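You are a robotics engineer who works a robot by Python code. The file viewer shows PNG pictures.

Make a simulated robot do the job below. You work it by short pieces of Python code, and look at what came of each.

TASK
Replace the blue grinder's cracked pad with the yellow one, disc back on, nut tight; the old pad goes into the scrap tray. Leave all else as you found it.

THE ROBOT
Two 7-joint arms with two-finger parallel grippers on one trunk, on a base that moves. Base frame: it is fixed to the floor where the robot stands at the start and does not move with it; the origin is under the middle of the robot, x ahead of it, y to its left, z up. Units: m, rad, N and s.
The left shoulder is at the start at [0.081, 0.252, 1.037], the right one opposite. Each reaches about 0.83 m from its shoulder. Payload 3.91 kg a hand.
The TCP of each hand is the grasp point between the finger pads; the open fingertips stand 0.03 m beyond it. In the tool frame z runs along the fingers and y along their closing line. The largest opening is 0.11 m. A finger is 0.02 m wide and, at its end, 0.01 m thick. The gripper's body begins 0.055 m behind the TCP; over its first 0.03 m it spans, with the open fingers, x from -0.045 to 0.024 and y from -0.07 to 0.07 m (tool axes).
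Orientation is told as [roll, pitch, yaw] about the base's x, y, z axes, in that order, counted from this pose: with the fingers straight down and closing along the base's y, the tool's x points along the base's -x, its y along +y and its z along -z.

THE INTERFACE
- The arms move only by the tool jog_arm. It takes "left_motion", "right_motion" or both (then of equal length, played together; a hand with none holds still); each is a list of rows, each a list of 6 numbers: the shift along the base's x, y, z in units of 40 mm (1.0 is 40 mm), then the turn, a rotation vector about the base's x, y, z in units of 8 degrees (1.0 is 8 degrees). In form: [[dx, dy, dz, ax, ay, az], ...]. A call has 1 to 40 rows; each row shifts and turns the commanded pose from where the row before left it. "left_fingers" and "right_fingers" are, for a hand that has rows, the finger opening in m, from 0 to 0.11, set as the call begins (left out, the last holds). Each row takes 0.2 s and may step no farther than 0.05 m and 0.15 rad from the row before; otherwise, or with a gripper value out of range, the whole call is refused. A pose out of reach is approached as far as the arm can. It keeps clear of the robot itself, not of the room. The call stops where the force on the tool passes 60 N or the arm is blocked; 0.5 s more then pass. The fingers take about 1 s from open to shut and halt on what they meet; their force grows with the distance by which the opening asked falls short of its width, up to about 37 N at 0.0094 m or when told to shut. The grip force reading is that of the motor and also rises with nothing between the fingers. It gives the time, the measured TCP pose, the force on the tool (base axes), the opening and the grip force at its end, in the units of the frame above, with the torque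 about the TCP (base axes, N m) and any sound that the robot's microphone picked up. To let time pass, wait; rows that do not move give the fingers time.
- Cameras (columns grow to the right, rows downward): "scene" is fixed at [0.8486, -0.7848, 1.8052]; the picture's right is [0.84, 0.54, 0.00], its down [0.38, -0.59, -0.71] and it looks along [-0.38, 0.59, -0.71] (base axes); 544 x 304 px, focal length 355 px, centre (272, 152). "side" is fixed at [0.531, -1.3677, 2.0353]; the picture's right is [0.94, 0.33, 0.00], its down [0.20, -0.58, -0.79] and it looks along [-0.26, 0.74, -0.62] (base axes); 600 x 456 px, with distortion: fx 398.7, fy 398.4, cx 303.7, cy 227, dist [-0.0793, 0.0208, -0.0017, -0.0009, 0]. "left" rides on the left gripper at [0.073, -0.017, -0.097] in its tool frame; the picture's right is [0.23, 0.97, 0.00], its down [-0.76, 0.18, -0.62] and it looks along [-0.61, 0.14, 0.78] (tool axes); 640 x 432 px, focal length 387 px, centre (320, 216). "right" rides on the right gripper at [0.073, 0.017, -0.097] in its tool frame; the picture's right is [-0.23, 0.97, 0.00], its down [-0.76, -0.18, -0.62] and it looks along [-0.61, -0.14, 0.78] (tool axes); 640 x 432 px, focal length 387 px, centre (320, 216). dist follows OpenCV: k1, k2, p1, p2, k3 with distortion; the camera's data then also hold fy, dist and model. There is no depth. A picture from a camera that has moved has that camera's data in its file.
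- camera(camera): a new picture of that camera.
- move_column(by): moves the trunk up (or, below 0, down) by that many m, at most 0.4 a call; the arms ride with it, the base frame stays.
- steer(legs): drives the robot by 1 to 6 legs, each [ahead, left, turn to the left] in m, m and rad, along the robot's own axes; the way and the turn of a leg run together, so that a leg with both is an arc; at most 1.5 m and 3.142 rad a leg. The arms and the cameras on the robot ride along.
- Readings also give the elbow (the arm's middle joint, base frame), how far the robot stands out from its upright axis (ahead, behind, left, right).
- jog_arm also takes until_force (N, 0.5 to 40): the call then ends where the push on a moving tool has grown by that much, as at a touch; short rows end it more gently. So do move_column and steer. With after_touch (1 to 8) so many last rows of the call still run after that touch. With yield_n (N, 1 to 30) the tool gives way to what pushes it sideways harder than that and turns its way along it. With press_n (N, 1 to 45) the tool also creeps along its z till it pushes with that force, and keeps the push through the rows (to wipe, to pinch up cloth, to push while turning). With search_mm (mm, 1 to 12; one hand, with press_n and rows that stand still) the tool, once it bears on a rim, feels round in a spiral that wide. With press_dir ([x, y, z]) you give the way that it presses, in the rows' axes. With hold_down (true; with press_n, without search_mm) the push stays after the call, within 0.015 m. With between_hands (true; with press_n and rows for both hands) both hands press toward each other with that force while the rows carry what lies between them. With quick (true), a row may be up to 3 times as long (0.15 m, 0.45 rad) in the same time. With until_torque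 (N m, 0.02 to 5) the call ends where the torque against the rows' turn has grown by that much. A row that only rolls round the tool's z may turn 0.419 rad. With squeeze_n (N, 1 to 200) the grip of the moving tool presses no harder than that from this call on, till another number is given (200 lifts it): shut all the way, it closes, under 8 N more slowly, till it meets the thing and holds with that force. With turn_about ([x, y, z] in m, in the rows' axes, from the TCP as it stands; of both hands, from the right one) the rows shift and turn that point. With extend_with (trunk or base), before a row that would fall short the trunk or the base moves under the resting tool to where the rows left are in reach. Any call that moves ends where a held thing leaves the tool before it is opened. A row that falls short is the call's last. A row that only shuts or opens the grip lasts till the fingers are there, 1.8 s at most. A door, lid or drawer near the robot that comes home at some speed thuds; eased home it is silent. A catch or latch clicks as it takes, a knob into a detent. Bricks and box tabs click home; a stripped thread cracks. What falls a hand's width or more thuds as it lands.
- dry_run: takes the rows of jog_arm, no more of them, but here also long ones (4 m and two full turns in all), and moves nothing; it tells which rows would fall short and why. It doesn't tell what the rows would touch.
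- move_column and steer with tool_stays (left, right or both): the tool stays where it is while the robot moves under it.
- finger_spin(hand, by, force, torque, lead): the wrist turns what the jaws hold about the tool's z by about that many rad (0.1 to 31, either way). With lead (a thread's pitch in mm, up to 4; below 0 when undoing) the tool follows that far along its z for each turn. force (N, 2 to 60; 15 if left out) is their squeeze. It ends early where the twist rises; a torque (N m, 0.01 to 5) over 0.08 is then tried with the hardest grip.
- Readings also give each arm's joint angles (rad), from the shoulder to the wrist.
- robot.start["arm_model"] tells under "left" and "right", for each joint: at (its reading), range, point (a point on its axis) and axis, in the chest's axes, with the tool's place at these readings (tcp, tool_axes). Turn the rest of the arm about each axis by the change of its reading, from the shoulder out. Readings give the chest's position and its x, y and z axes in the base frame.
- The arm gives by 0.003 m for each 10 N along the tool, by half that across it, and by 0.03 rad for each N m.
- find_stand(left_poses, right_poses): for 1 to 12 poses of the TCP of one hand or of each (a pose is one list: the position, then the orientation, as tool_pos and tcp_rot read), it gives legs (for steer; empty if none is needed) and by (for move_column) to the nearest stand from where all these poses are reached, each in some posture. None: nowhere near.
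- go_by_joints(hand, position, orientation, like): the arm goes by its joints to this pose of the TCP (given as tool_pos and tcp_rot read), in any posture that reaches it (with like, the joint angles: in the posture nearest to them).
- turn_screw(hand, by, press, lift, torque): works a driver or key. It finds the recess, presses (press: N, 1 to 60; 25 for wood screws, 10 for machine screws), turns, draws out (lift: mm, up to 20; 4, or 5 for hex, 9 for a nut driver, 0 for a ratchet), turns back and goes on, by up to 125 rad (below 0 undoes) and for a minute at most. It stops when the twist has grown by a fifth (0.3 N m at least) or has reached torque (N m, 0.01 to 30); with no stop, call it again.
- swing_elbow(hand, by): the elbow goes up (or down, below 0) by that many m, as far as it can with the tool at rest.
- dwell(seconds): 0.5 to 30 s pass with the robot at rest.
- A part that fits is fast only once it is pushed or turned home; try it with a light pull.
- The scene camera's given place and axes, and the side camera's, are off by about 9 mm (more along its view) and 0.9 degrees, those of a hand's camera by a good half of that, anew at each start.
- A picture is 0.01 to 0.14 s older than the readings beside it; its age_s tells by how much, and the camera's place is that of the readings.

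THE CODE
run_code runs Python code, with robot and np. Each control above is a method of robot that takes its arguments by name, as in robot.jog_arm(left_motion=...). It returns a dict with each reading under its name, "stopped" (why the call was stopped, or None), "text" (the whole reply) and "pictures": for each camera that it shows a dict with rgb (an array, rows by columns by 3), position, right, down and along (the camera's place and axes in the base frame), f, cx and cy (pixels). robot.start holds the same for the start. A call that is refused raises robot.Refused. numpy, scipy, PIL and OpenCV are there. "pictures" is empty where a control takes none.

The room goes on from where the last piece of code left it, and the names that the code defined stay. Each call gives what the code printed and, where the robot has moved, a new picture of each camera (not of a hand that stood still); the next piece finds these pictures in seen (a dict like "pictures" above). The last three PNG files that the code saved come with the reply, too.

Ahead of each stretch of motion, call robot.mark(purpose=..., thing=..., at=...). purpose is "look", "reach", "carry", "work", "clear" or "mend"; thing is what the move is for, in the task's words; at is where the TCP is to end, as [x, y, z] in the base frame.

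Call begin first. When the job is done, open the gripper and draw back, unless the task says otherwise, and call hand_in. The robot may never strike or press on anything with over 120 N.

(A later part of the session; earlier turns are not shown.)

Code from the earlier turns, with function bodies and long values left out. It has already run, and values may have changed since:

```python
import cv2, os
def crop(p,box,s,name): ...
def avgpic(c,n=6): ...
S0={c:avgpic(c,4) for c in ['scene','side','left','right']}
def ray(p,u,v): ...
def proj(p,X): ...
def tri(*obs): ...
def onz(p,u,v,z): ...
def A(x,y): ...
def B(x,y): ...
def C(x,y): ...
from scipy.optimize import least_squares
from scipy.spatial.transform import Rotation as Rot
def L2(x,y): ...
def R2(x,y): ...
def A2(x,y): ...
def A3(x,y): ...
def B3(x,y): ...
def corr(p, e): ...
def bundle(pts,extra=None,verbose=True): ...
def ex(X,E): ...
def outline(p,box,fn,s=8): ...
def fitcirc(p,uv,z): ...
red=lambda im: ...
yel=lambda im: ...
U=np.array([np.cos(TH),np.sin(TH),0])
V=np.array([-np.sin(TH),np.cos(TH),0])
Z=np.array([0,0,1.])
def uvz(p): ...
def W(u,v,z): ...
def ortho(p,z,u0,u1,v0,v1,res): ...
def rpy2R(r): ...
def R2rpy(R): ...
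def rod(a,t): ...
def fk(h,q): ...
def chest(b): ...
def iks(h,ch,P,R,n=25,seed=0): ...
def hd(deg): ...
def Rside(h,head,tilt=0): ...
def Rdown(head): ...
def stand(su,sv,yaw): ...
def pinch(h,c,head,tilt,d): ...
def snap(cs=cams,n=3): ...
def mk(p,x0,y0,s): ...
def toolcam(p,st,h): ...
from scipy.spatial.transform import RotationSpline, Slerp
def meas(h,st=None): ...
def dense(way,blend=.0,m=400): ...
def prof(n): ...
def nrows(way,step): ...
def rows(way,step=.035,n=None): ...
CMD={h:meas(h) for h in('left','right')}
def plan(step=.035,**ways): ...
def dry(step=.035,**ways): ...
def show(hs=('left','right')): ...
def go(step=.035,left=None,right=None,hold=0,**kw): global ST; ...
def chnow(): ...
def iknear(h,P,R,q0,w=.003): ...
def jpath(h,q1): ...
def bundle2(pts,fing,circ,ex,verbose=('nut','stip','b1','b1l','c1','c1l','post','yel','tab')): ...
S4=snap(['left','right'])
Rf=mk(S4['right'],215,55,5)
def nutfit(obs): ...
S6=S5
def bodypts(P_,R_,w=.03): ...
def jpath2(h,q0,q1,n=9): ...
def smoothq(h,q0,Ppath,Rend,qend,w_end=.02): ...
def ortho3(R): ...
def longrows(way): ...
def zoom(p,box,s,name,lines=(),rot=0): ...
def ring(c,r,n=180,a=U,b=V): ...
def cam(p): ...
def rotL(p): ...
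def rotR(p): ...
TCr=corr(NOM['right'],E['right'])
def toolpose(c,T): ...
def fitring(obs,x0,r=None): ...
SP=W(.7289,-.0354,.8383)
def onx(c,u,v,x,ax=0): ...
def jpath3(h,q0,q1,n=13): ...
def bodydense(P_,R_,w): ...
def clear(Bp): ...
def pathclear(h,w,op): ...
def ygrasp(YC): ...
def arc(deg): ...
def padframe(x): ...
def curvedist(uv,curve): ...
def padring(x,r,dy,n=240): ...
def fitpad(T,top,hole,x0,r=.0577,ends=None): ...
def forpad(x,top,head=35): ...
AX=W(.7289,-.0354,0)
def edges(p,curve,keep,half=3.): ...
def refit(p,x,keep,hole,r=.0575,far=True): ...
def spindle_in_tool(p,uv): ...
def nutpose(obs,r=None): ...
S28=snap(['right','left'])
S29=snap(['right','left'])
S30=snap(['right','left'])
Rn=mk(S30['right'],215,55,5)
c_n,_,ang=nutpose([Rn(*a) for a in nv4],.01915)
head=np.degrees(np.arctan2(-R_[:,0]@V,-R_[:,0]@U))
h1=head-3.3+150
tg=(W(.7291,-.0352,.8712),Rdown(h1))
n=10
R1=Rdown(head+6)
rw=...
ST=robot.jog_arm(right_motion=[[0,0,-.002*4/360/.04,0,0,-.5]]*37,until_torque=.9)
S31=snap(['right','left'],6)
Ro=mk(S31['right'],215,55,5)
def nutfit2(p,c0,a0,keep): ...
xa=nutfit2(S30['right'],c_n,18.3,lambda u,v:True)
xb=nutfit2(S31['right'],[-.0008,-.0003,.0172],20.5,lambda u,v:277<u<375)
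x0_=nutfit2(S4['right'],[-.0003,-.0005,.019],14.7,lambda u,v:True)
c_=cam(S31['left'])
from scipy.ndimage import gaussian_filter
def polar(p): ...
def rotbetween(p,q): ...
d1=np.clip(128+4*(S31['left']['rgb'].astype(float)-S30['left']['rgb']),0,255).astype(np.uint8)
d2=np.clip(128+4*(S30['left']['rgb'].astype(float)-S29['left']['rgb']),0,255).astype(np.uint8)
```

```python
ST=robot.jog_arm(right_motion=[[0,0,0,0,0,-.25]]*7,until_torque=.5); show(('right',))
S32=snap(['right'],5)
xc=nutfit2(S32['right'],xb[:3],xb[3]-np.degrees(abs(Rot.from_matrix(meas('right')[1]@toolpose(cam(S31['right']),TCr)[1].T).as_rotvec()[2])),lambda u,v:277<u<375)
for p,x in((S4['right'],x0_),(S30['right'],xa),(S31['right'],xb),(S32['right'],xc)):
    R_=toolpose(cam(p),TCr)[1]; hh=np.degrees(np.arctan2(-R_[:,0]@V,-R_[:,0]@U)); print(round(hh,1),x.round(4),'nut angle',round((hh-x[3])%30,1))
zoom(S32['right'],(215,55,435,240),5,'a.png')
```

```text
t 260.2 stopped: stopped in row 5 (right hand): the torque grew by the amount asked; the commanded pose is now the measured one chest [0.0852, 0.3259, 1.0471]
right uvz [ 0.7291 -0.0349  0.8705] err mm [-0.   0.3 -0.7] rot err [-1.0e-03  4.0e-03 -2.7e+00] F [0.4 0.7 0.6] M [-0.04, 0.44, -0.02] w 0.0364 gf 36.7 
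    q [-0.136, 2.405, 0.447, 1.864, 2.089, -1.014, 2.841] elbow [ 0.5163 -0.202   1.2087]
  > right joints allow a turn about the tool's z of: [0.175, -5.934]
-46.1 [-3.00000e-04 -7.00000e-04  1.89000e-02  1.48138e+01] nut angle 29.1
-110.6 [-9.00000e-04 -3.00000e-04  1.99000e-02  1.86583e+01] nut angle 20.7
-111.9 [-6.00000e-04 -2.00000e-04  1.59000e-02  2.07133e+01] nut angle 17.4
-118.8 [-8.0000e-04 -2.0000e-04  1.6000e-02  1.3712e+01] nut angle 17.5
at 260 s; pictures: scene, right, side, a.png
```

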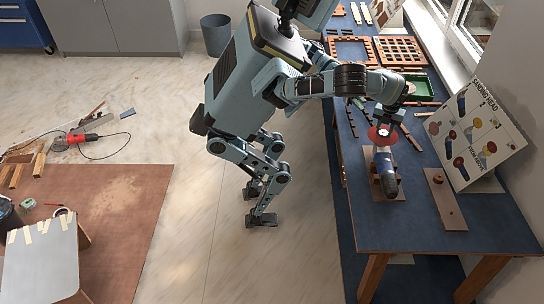

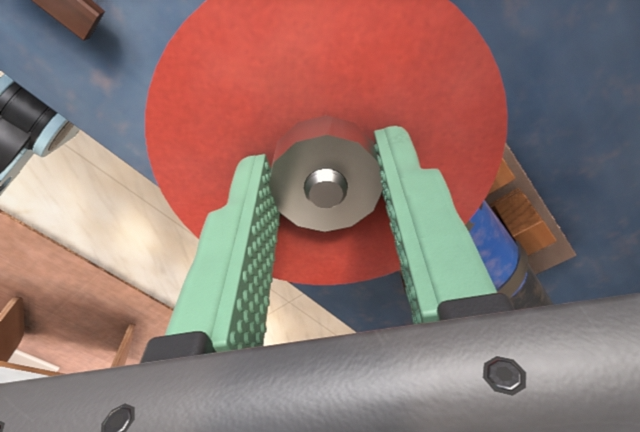

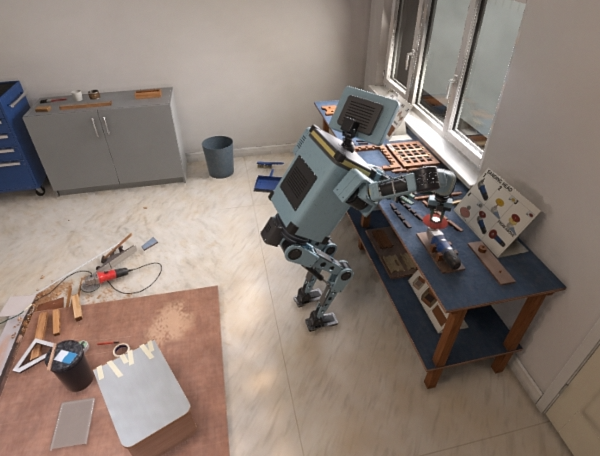

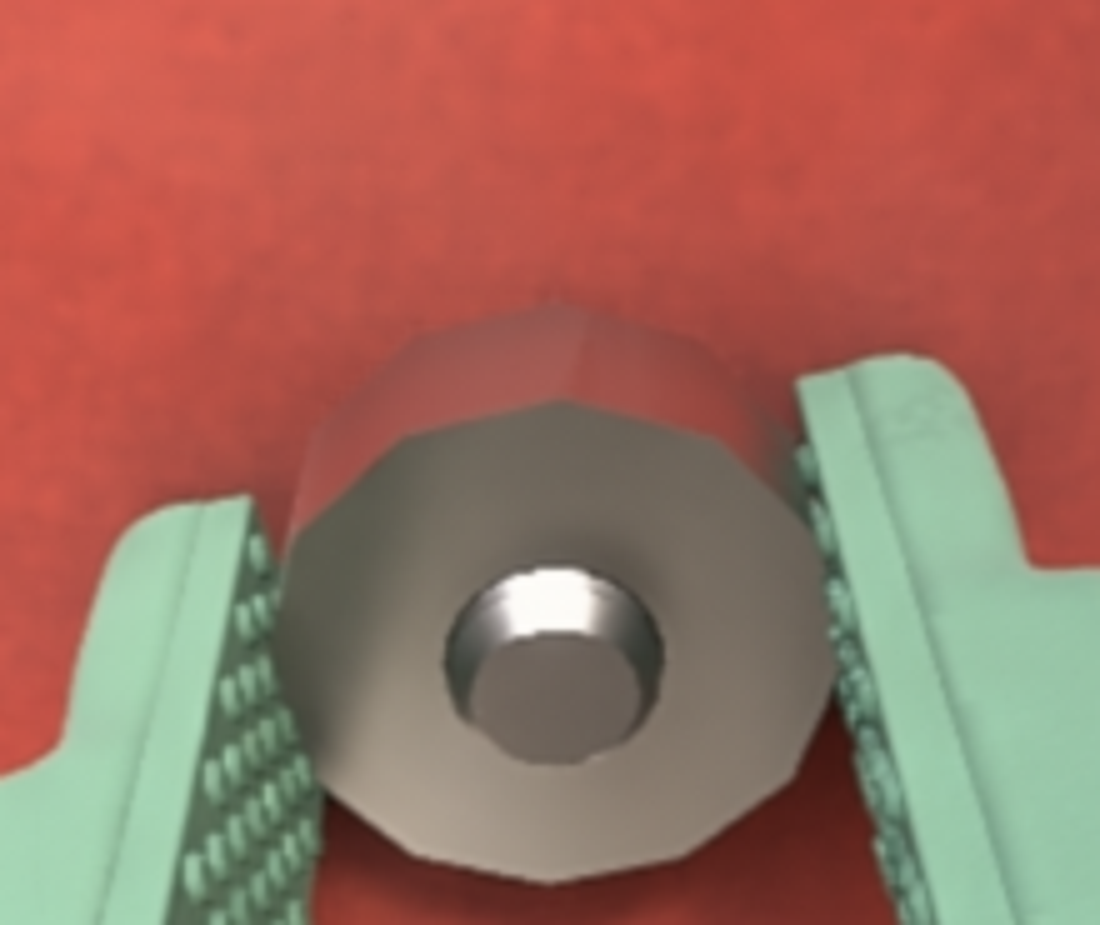

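```python
CMD['right']=meas('right'); P0,R_=CMD['right']
w=[(P0+.03*Z,R_),(P0+.11*Z+W(-.04,-.05,0),R_)]
a=plan(.025,right=w); a['right_motion']=[[0]*6]*2+a['right_motion']
t=robot.dry_run(**a)['text']; print(t); assert t.startswith('every')
robot.mark(purpose='clear',thing='the nut',at=w[-1][0].tolist())
ST=robot.jog_arm(**a,right_fingers=.07); CMD['right']=w[-1]; show()
S33=snap()
crop(np.hstack([S0['scene']['rgb'][40:260,330:544],S33['scene']['rgb'][40:260,330:544]]),(0,0,428,220),3.5,'a.png')
zoom(S33['left'],(300,0,540,180),5,'b.png',rot=-1)
```

```text
every row is in reach
t 263.1 stopped: None chest [0.0853, 0.3259, 1.0471]
left uvz [0.6583 0.1393 0.8731] err mm [ 0.5 -1.5 -0.2] rot err [ 0.002 -0.001 -0.003] F [ 0.5 -0.7  0.3] M [0.01, -0.01, -0.02] w 0.0298 gf 0.0 
    q [1.571, 0.36, -1.419, 1.883, 0.096, -0.159, 2.492] elbow [0.4842 0.6048 0.8598]
right uvz [ 0.6892 -0.0863  0.9813] err mm [ 0.1 -1.4  0.8] rot err [0.001 0.    0.008] F [-0.4 -0.5 -0.3] M [0.0, -0.01, -0.02] w 0.0702 gf 0.1 
    q [0.225, 2.25, 0.394, 1.915, 2.157, -1.319, 2.733] elbow [ 0.4354 -0.2544  1.2288]
  > right joints allow a turn about the tool's z of: [0.524, -5.934]
at 263 s; pictures: scene, right, side, a.png, b.png
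```

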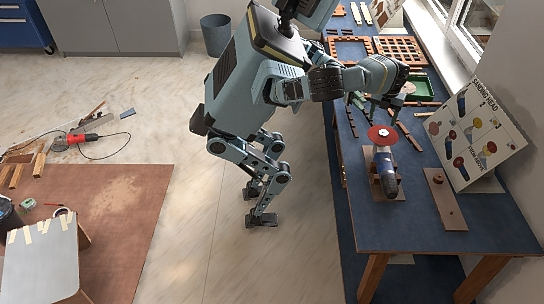

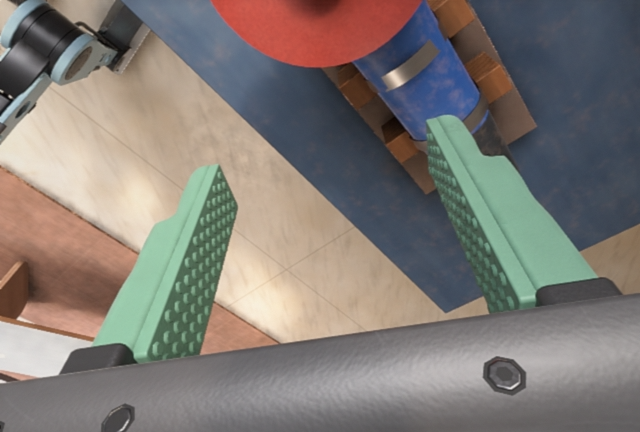

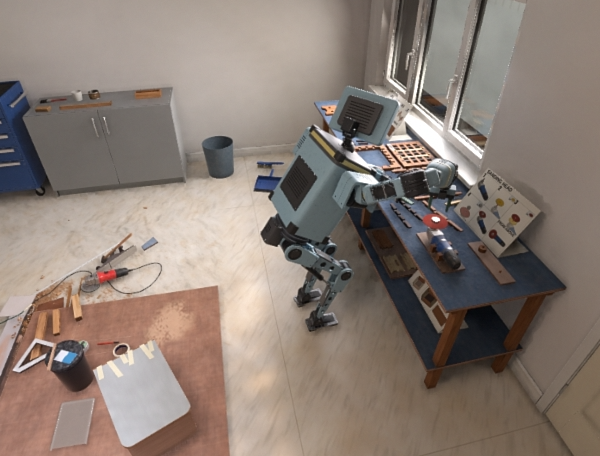

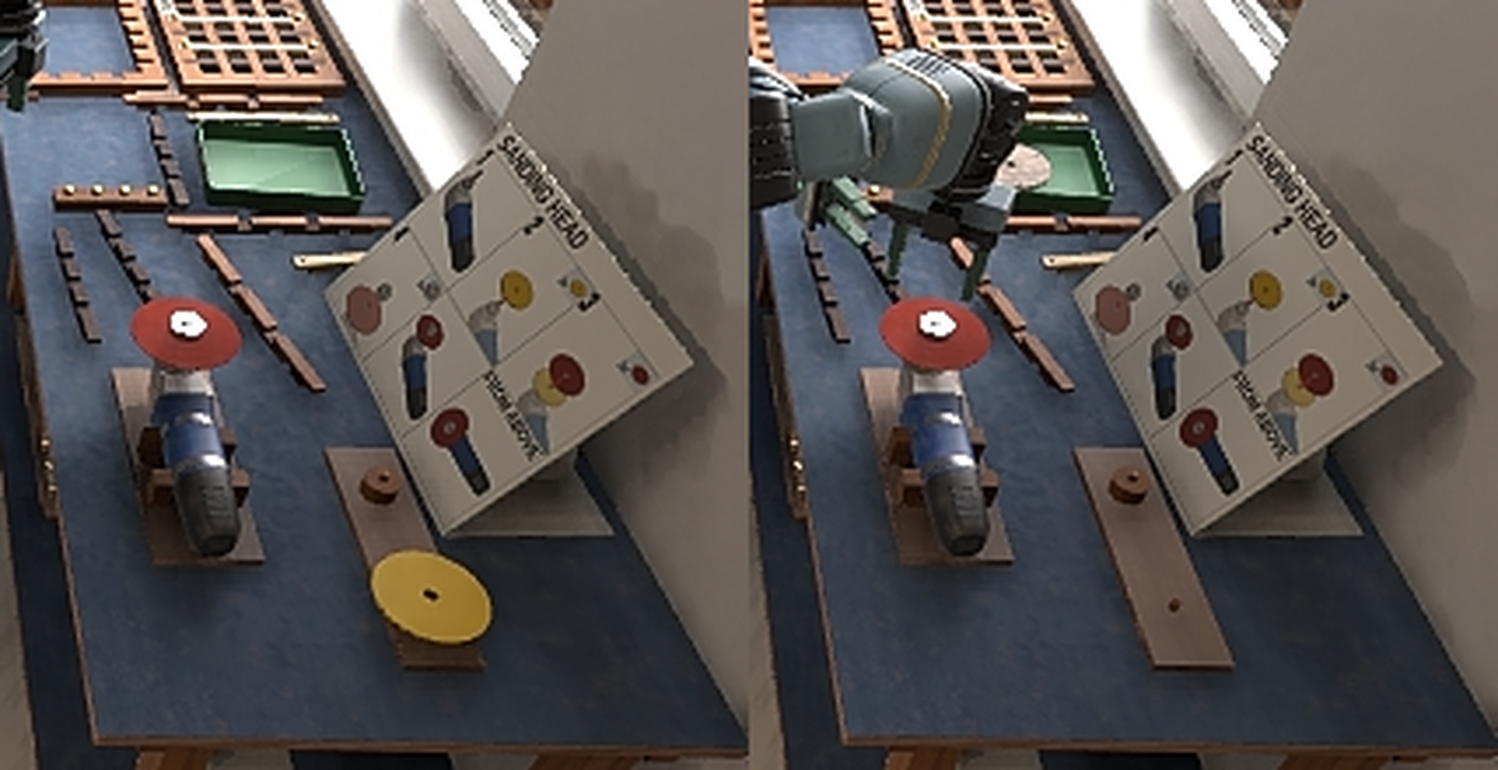

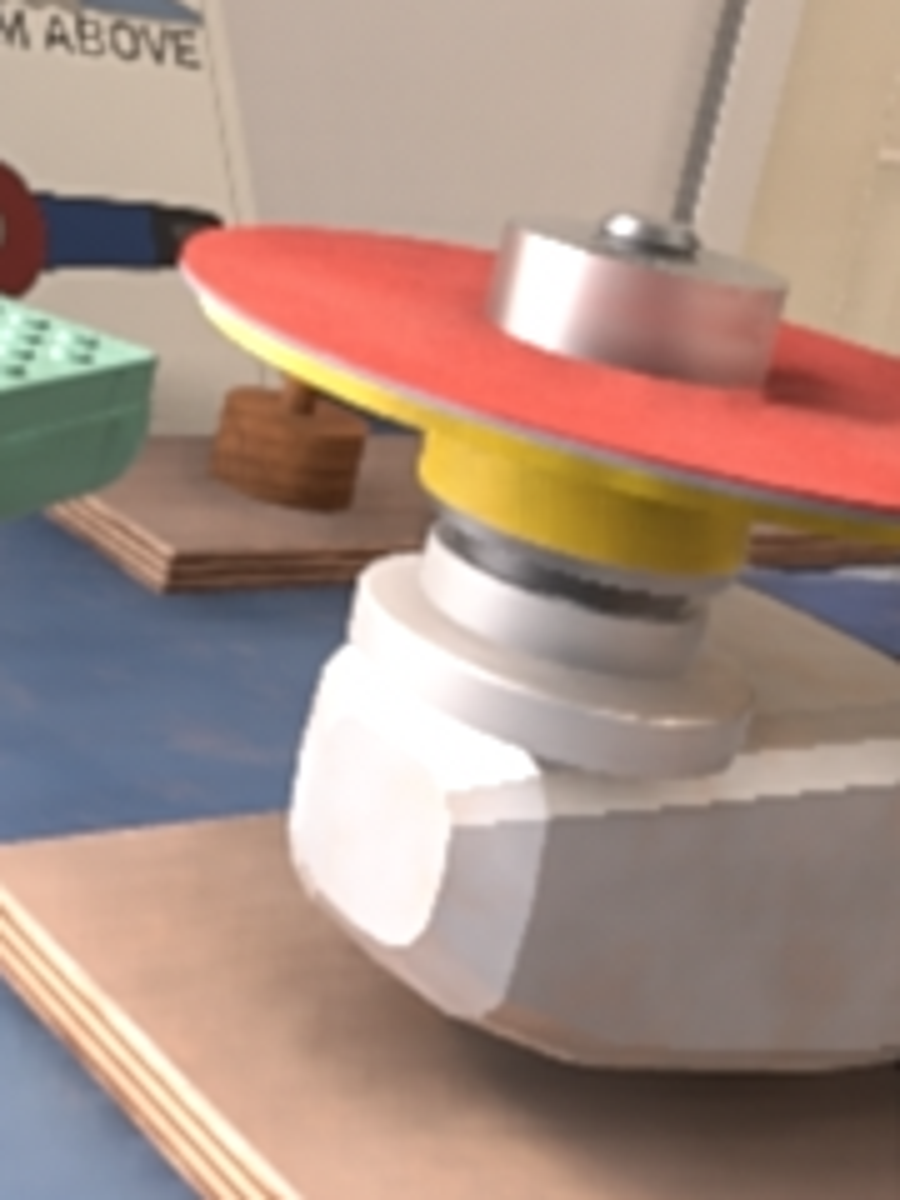

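Request:
hand_in()

```text
Handed in.
```

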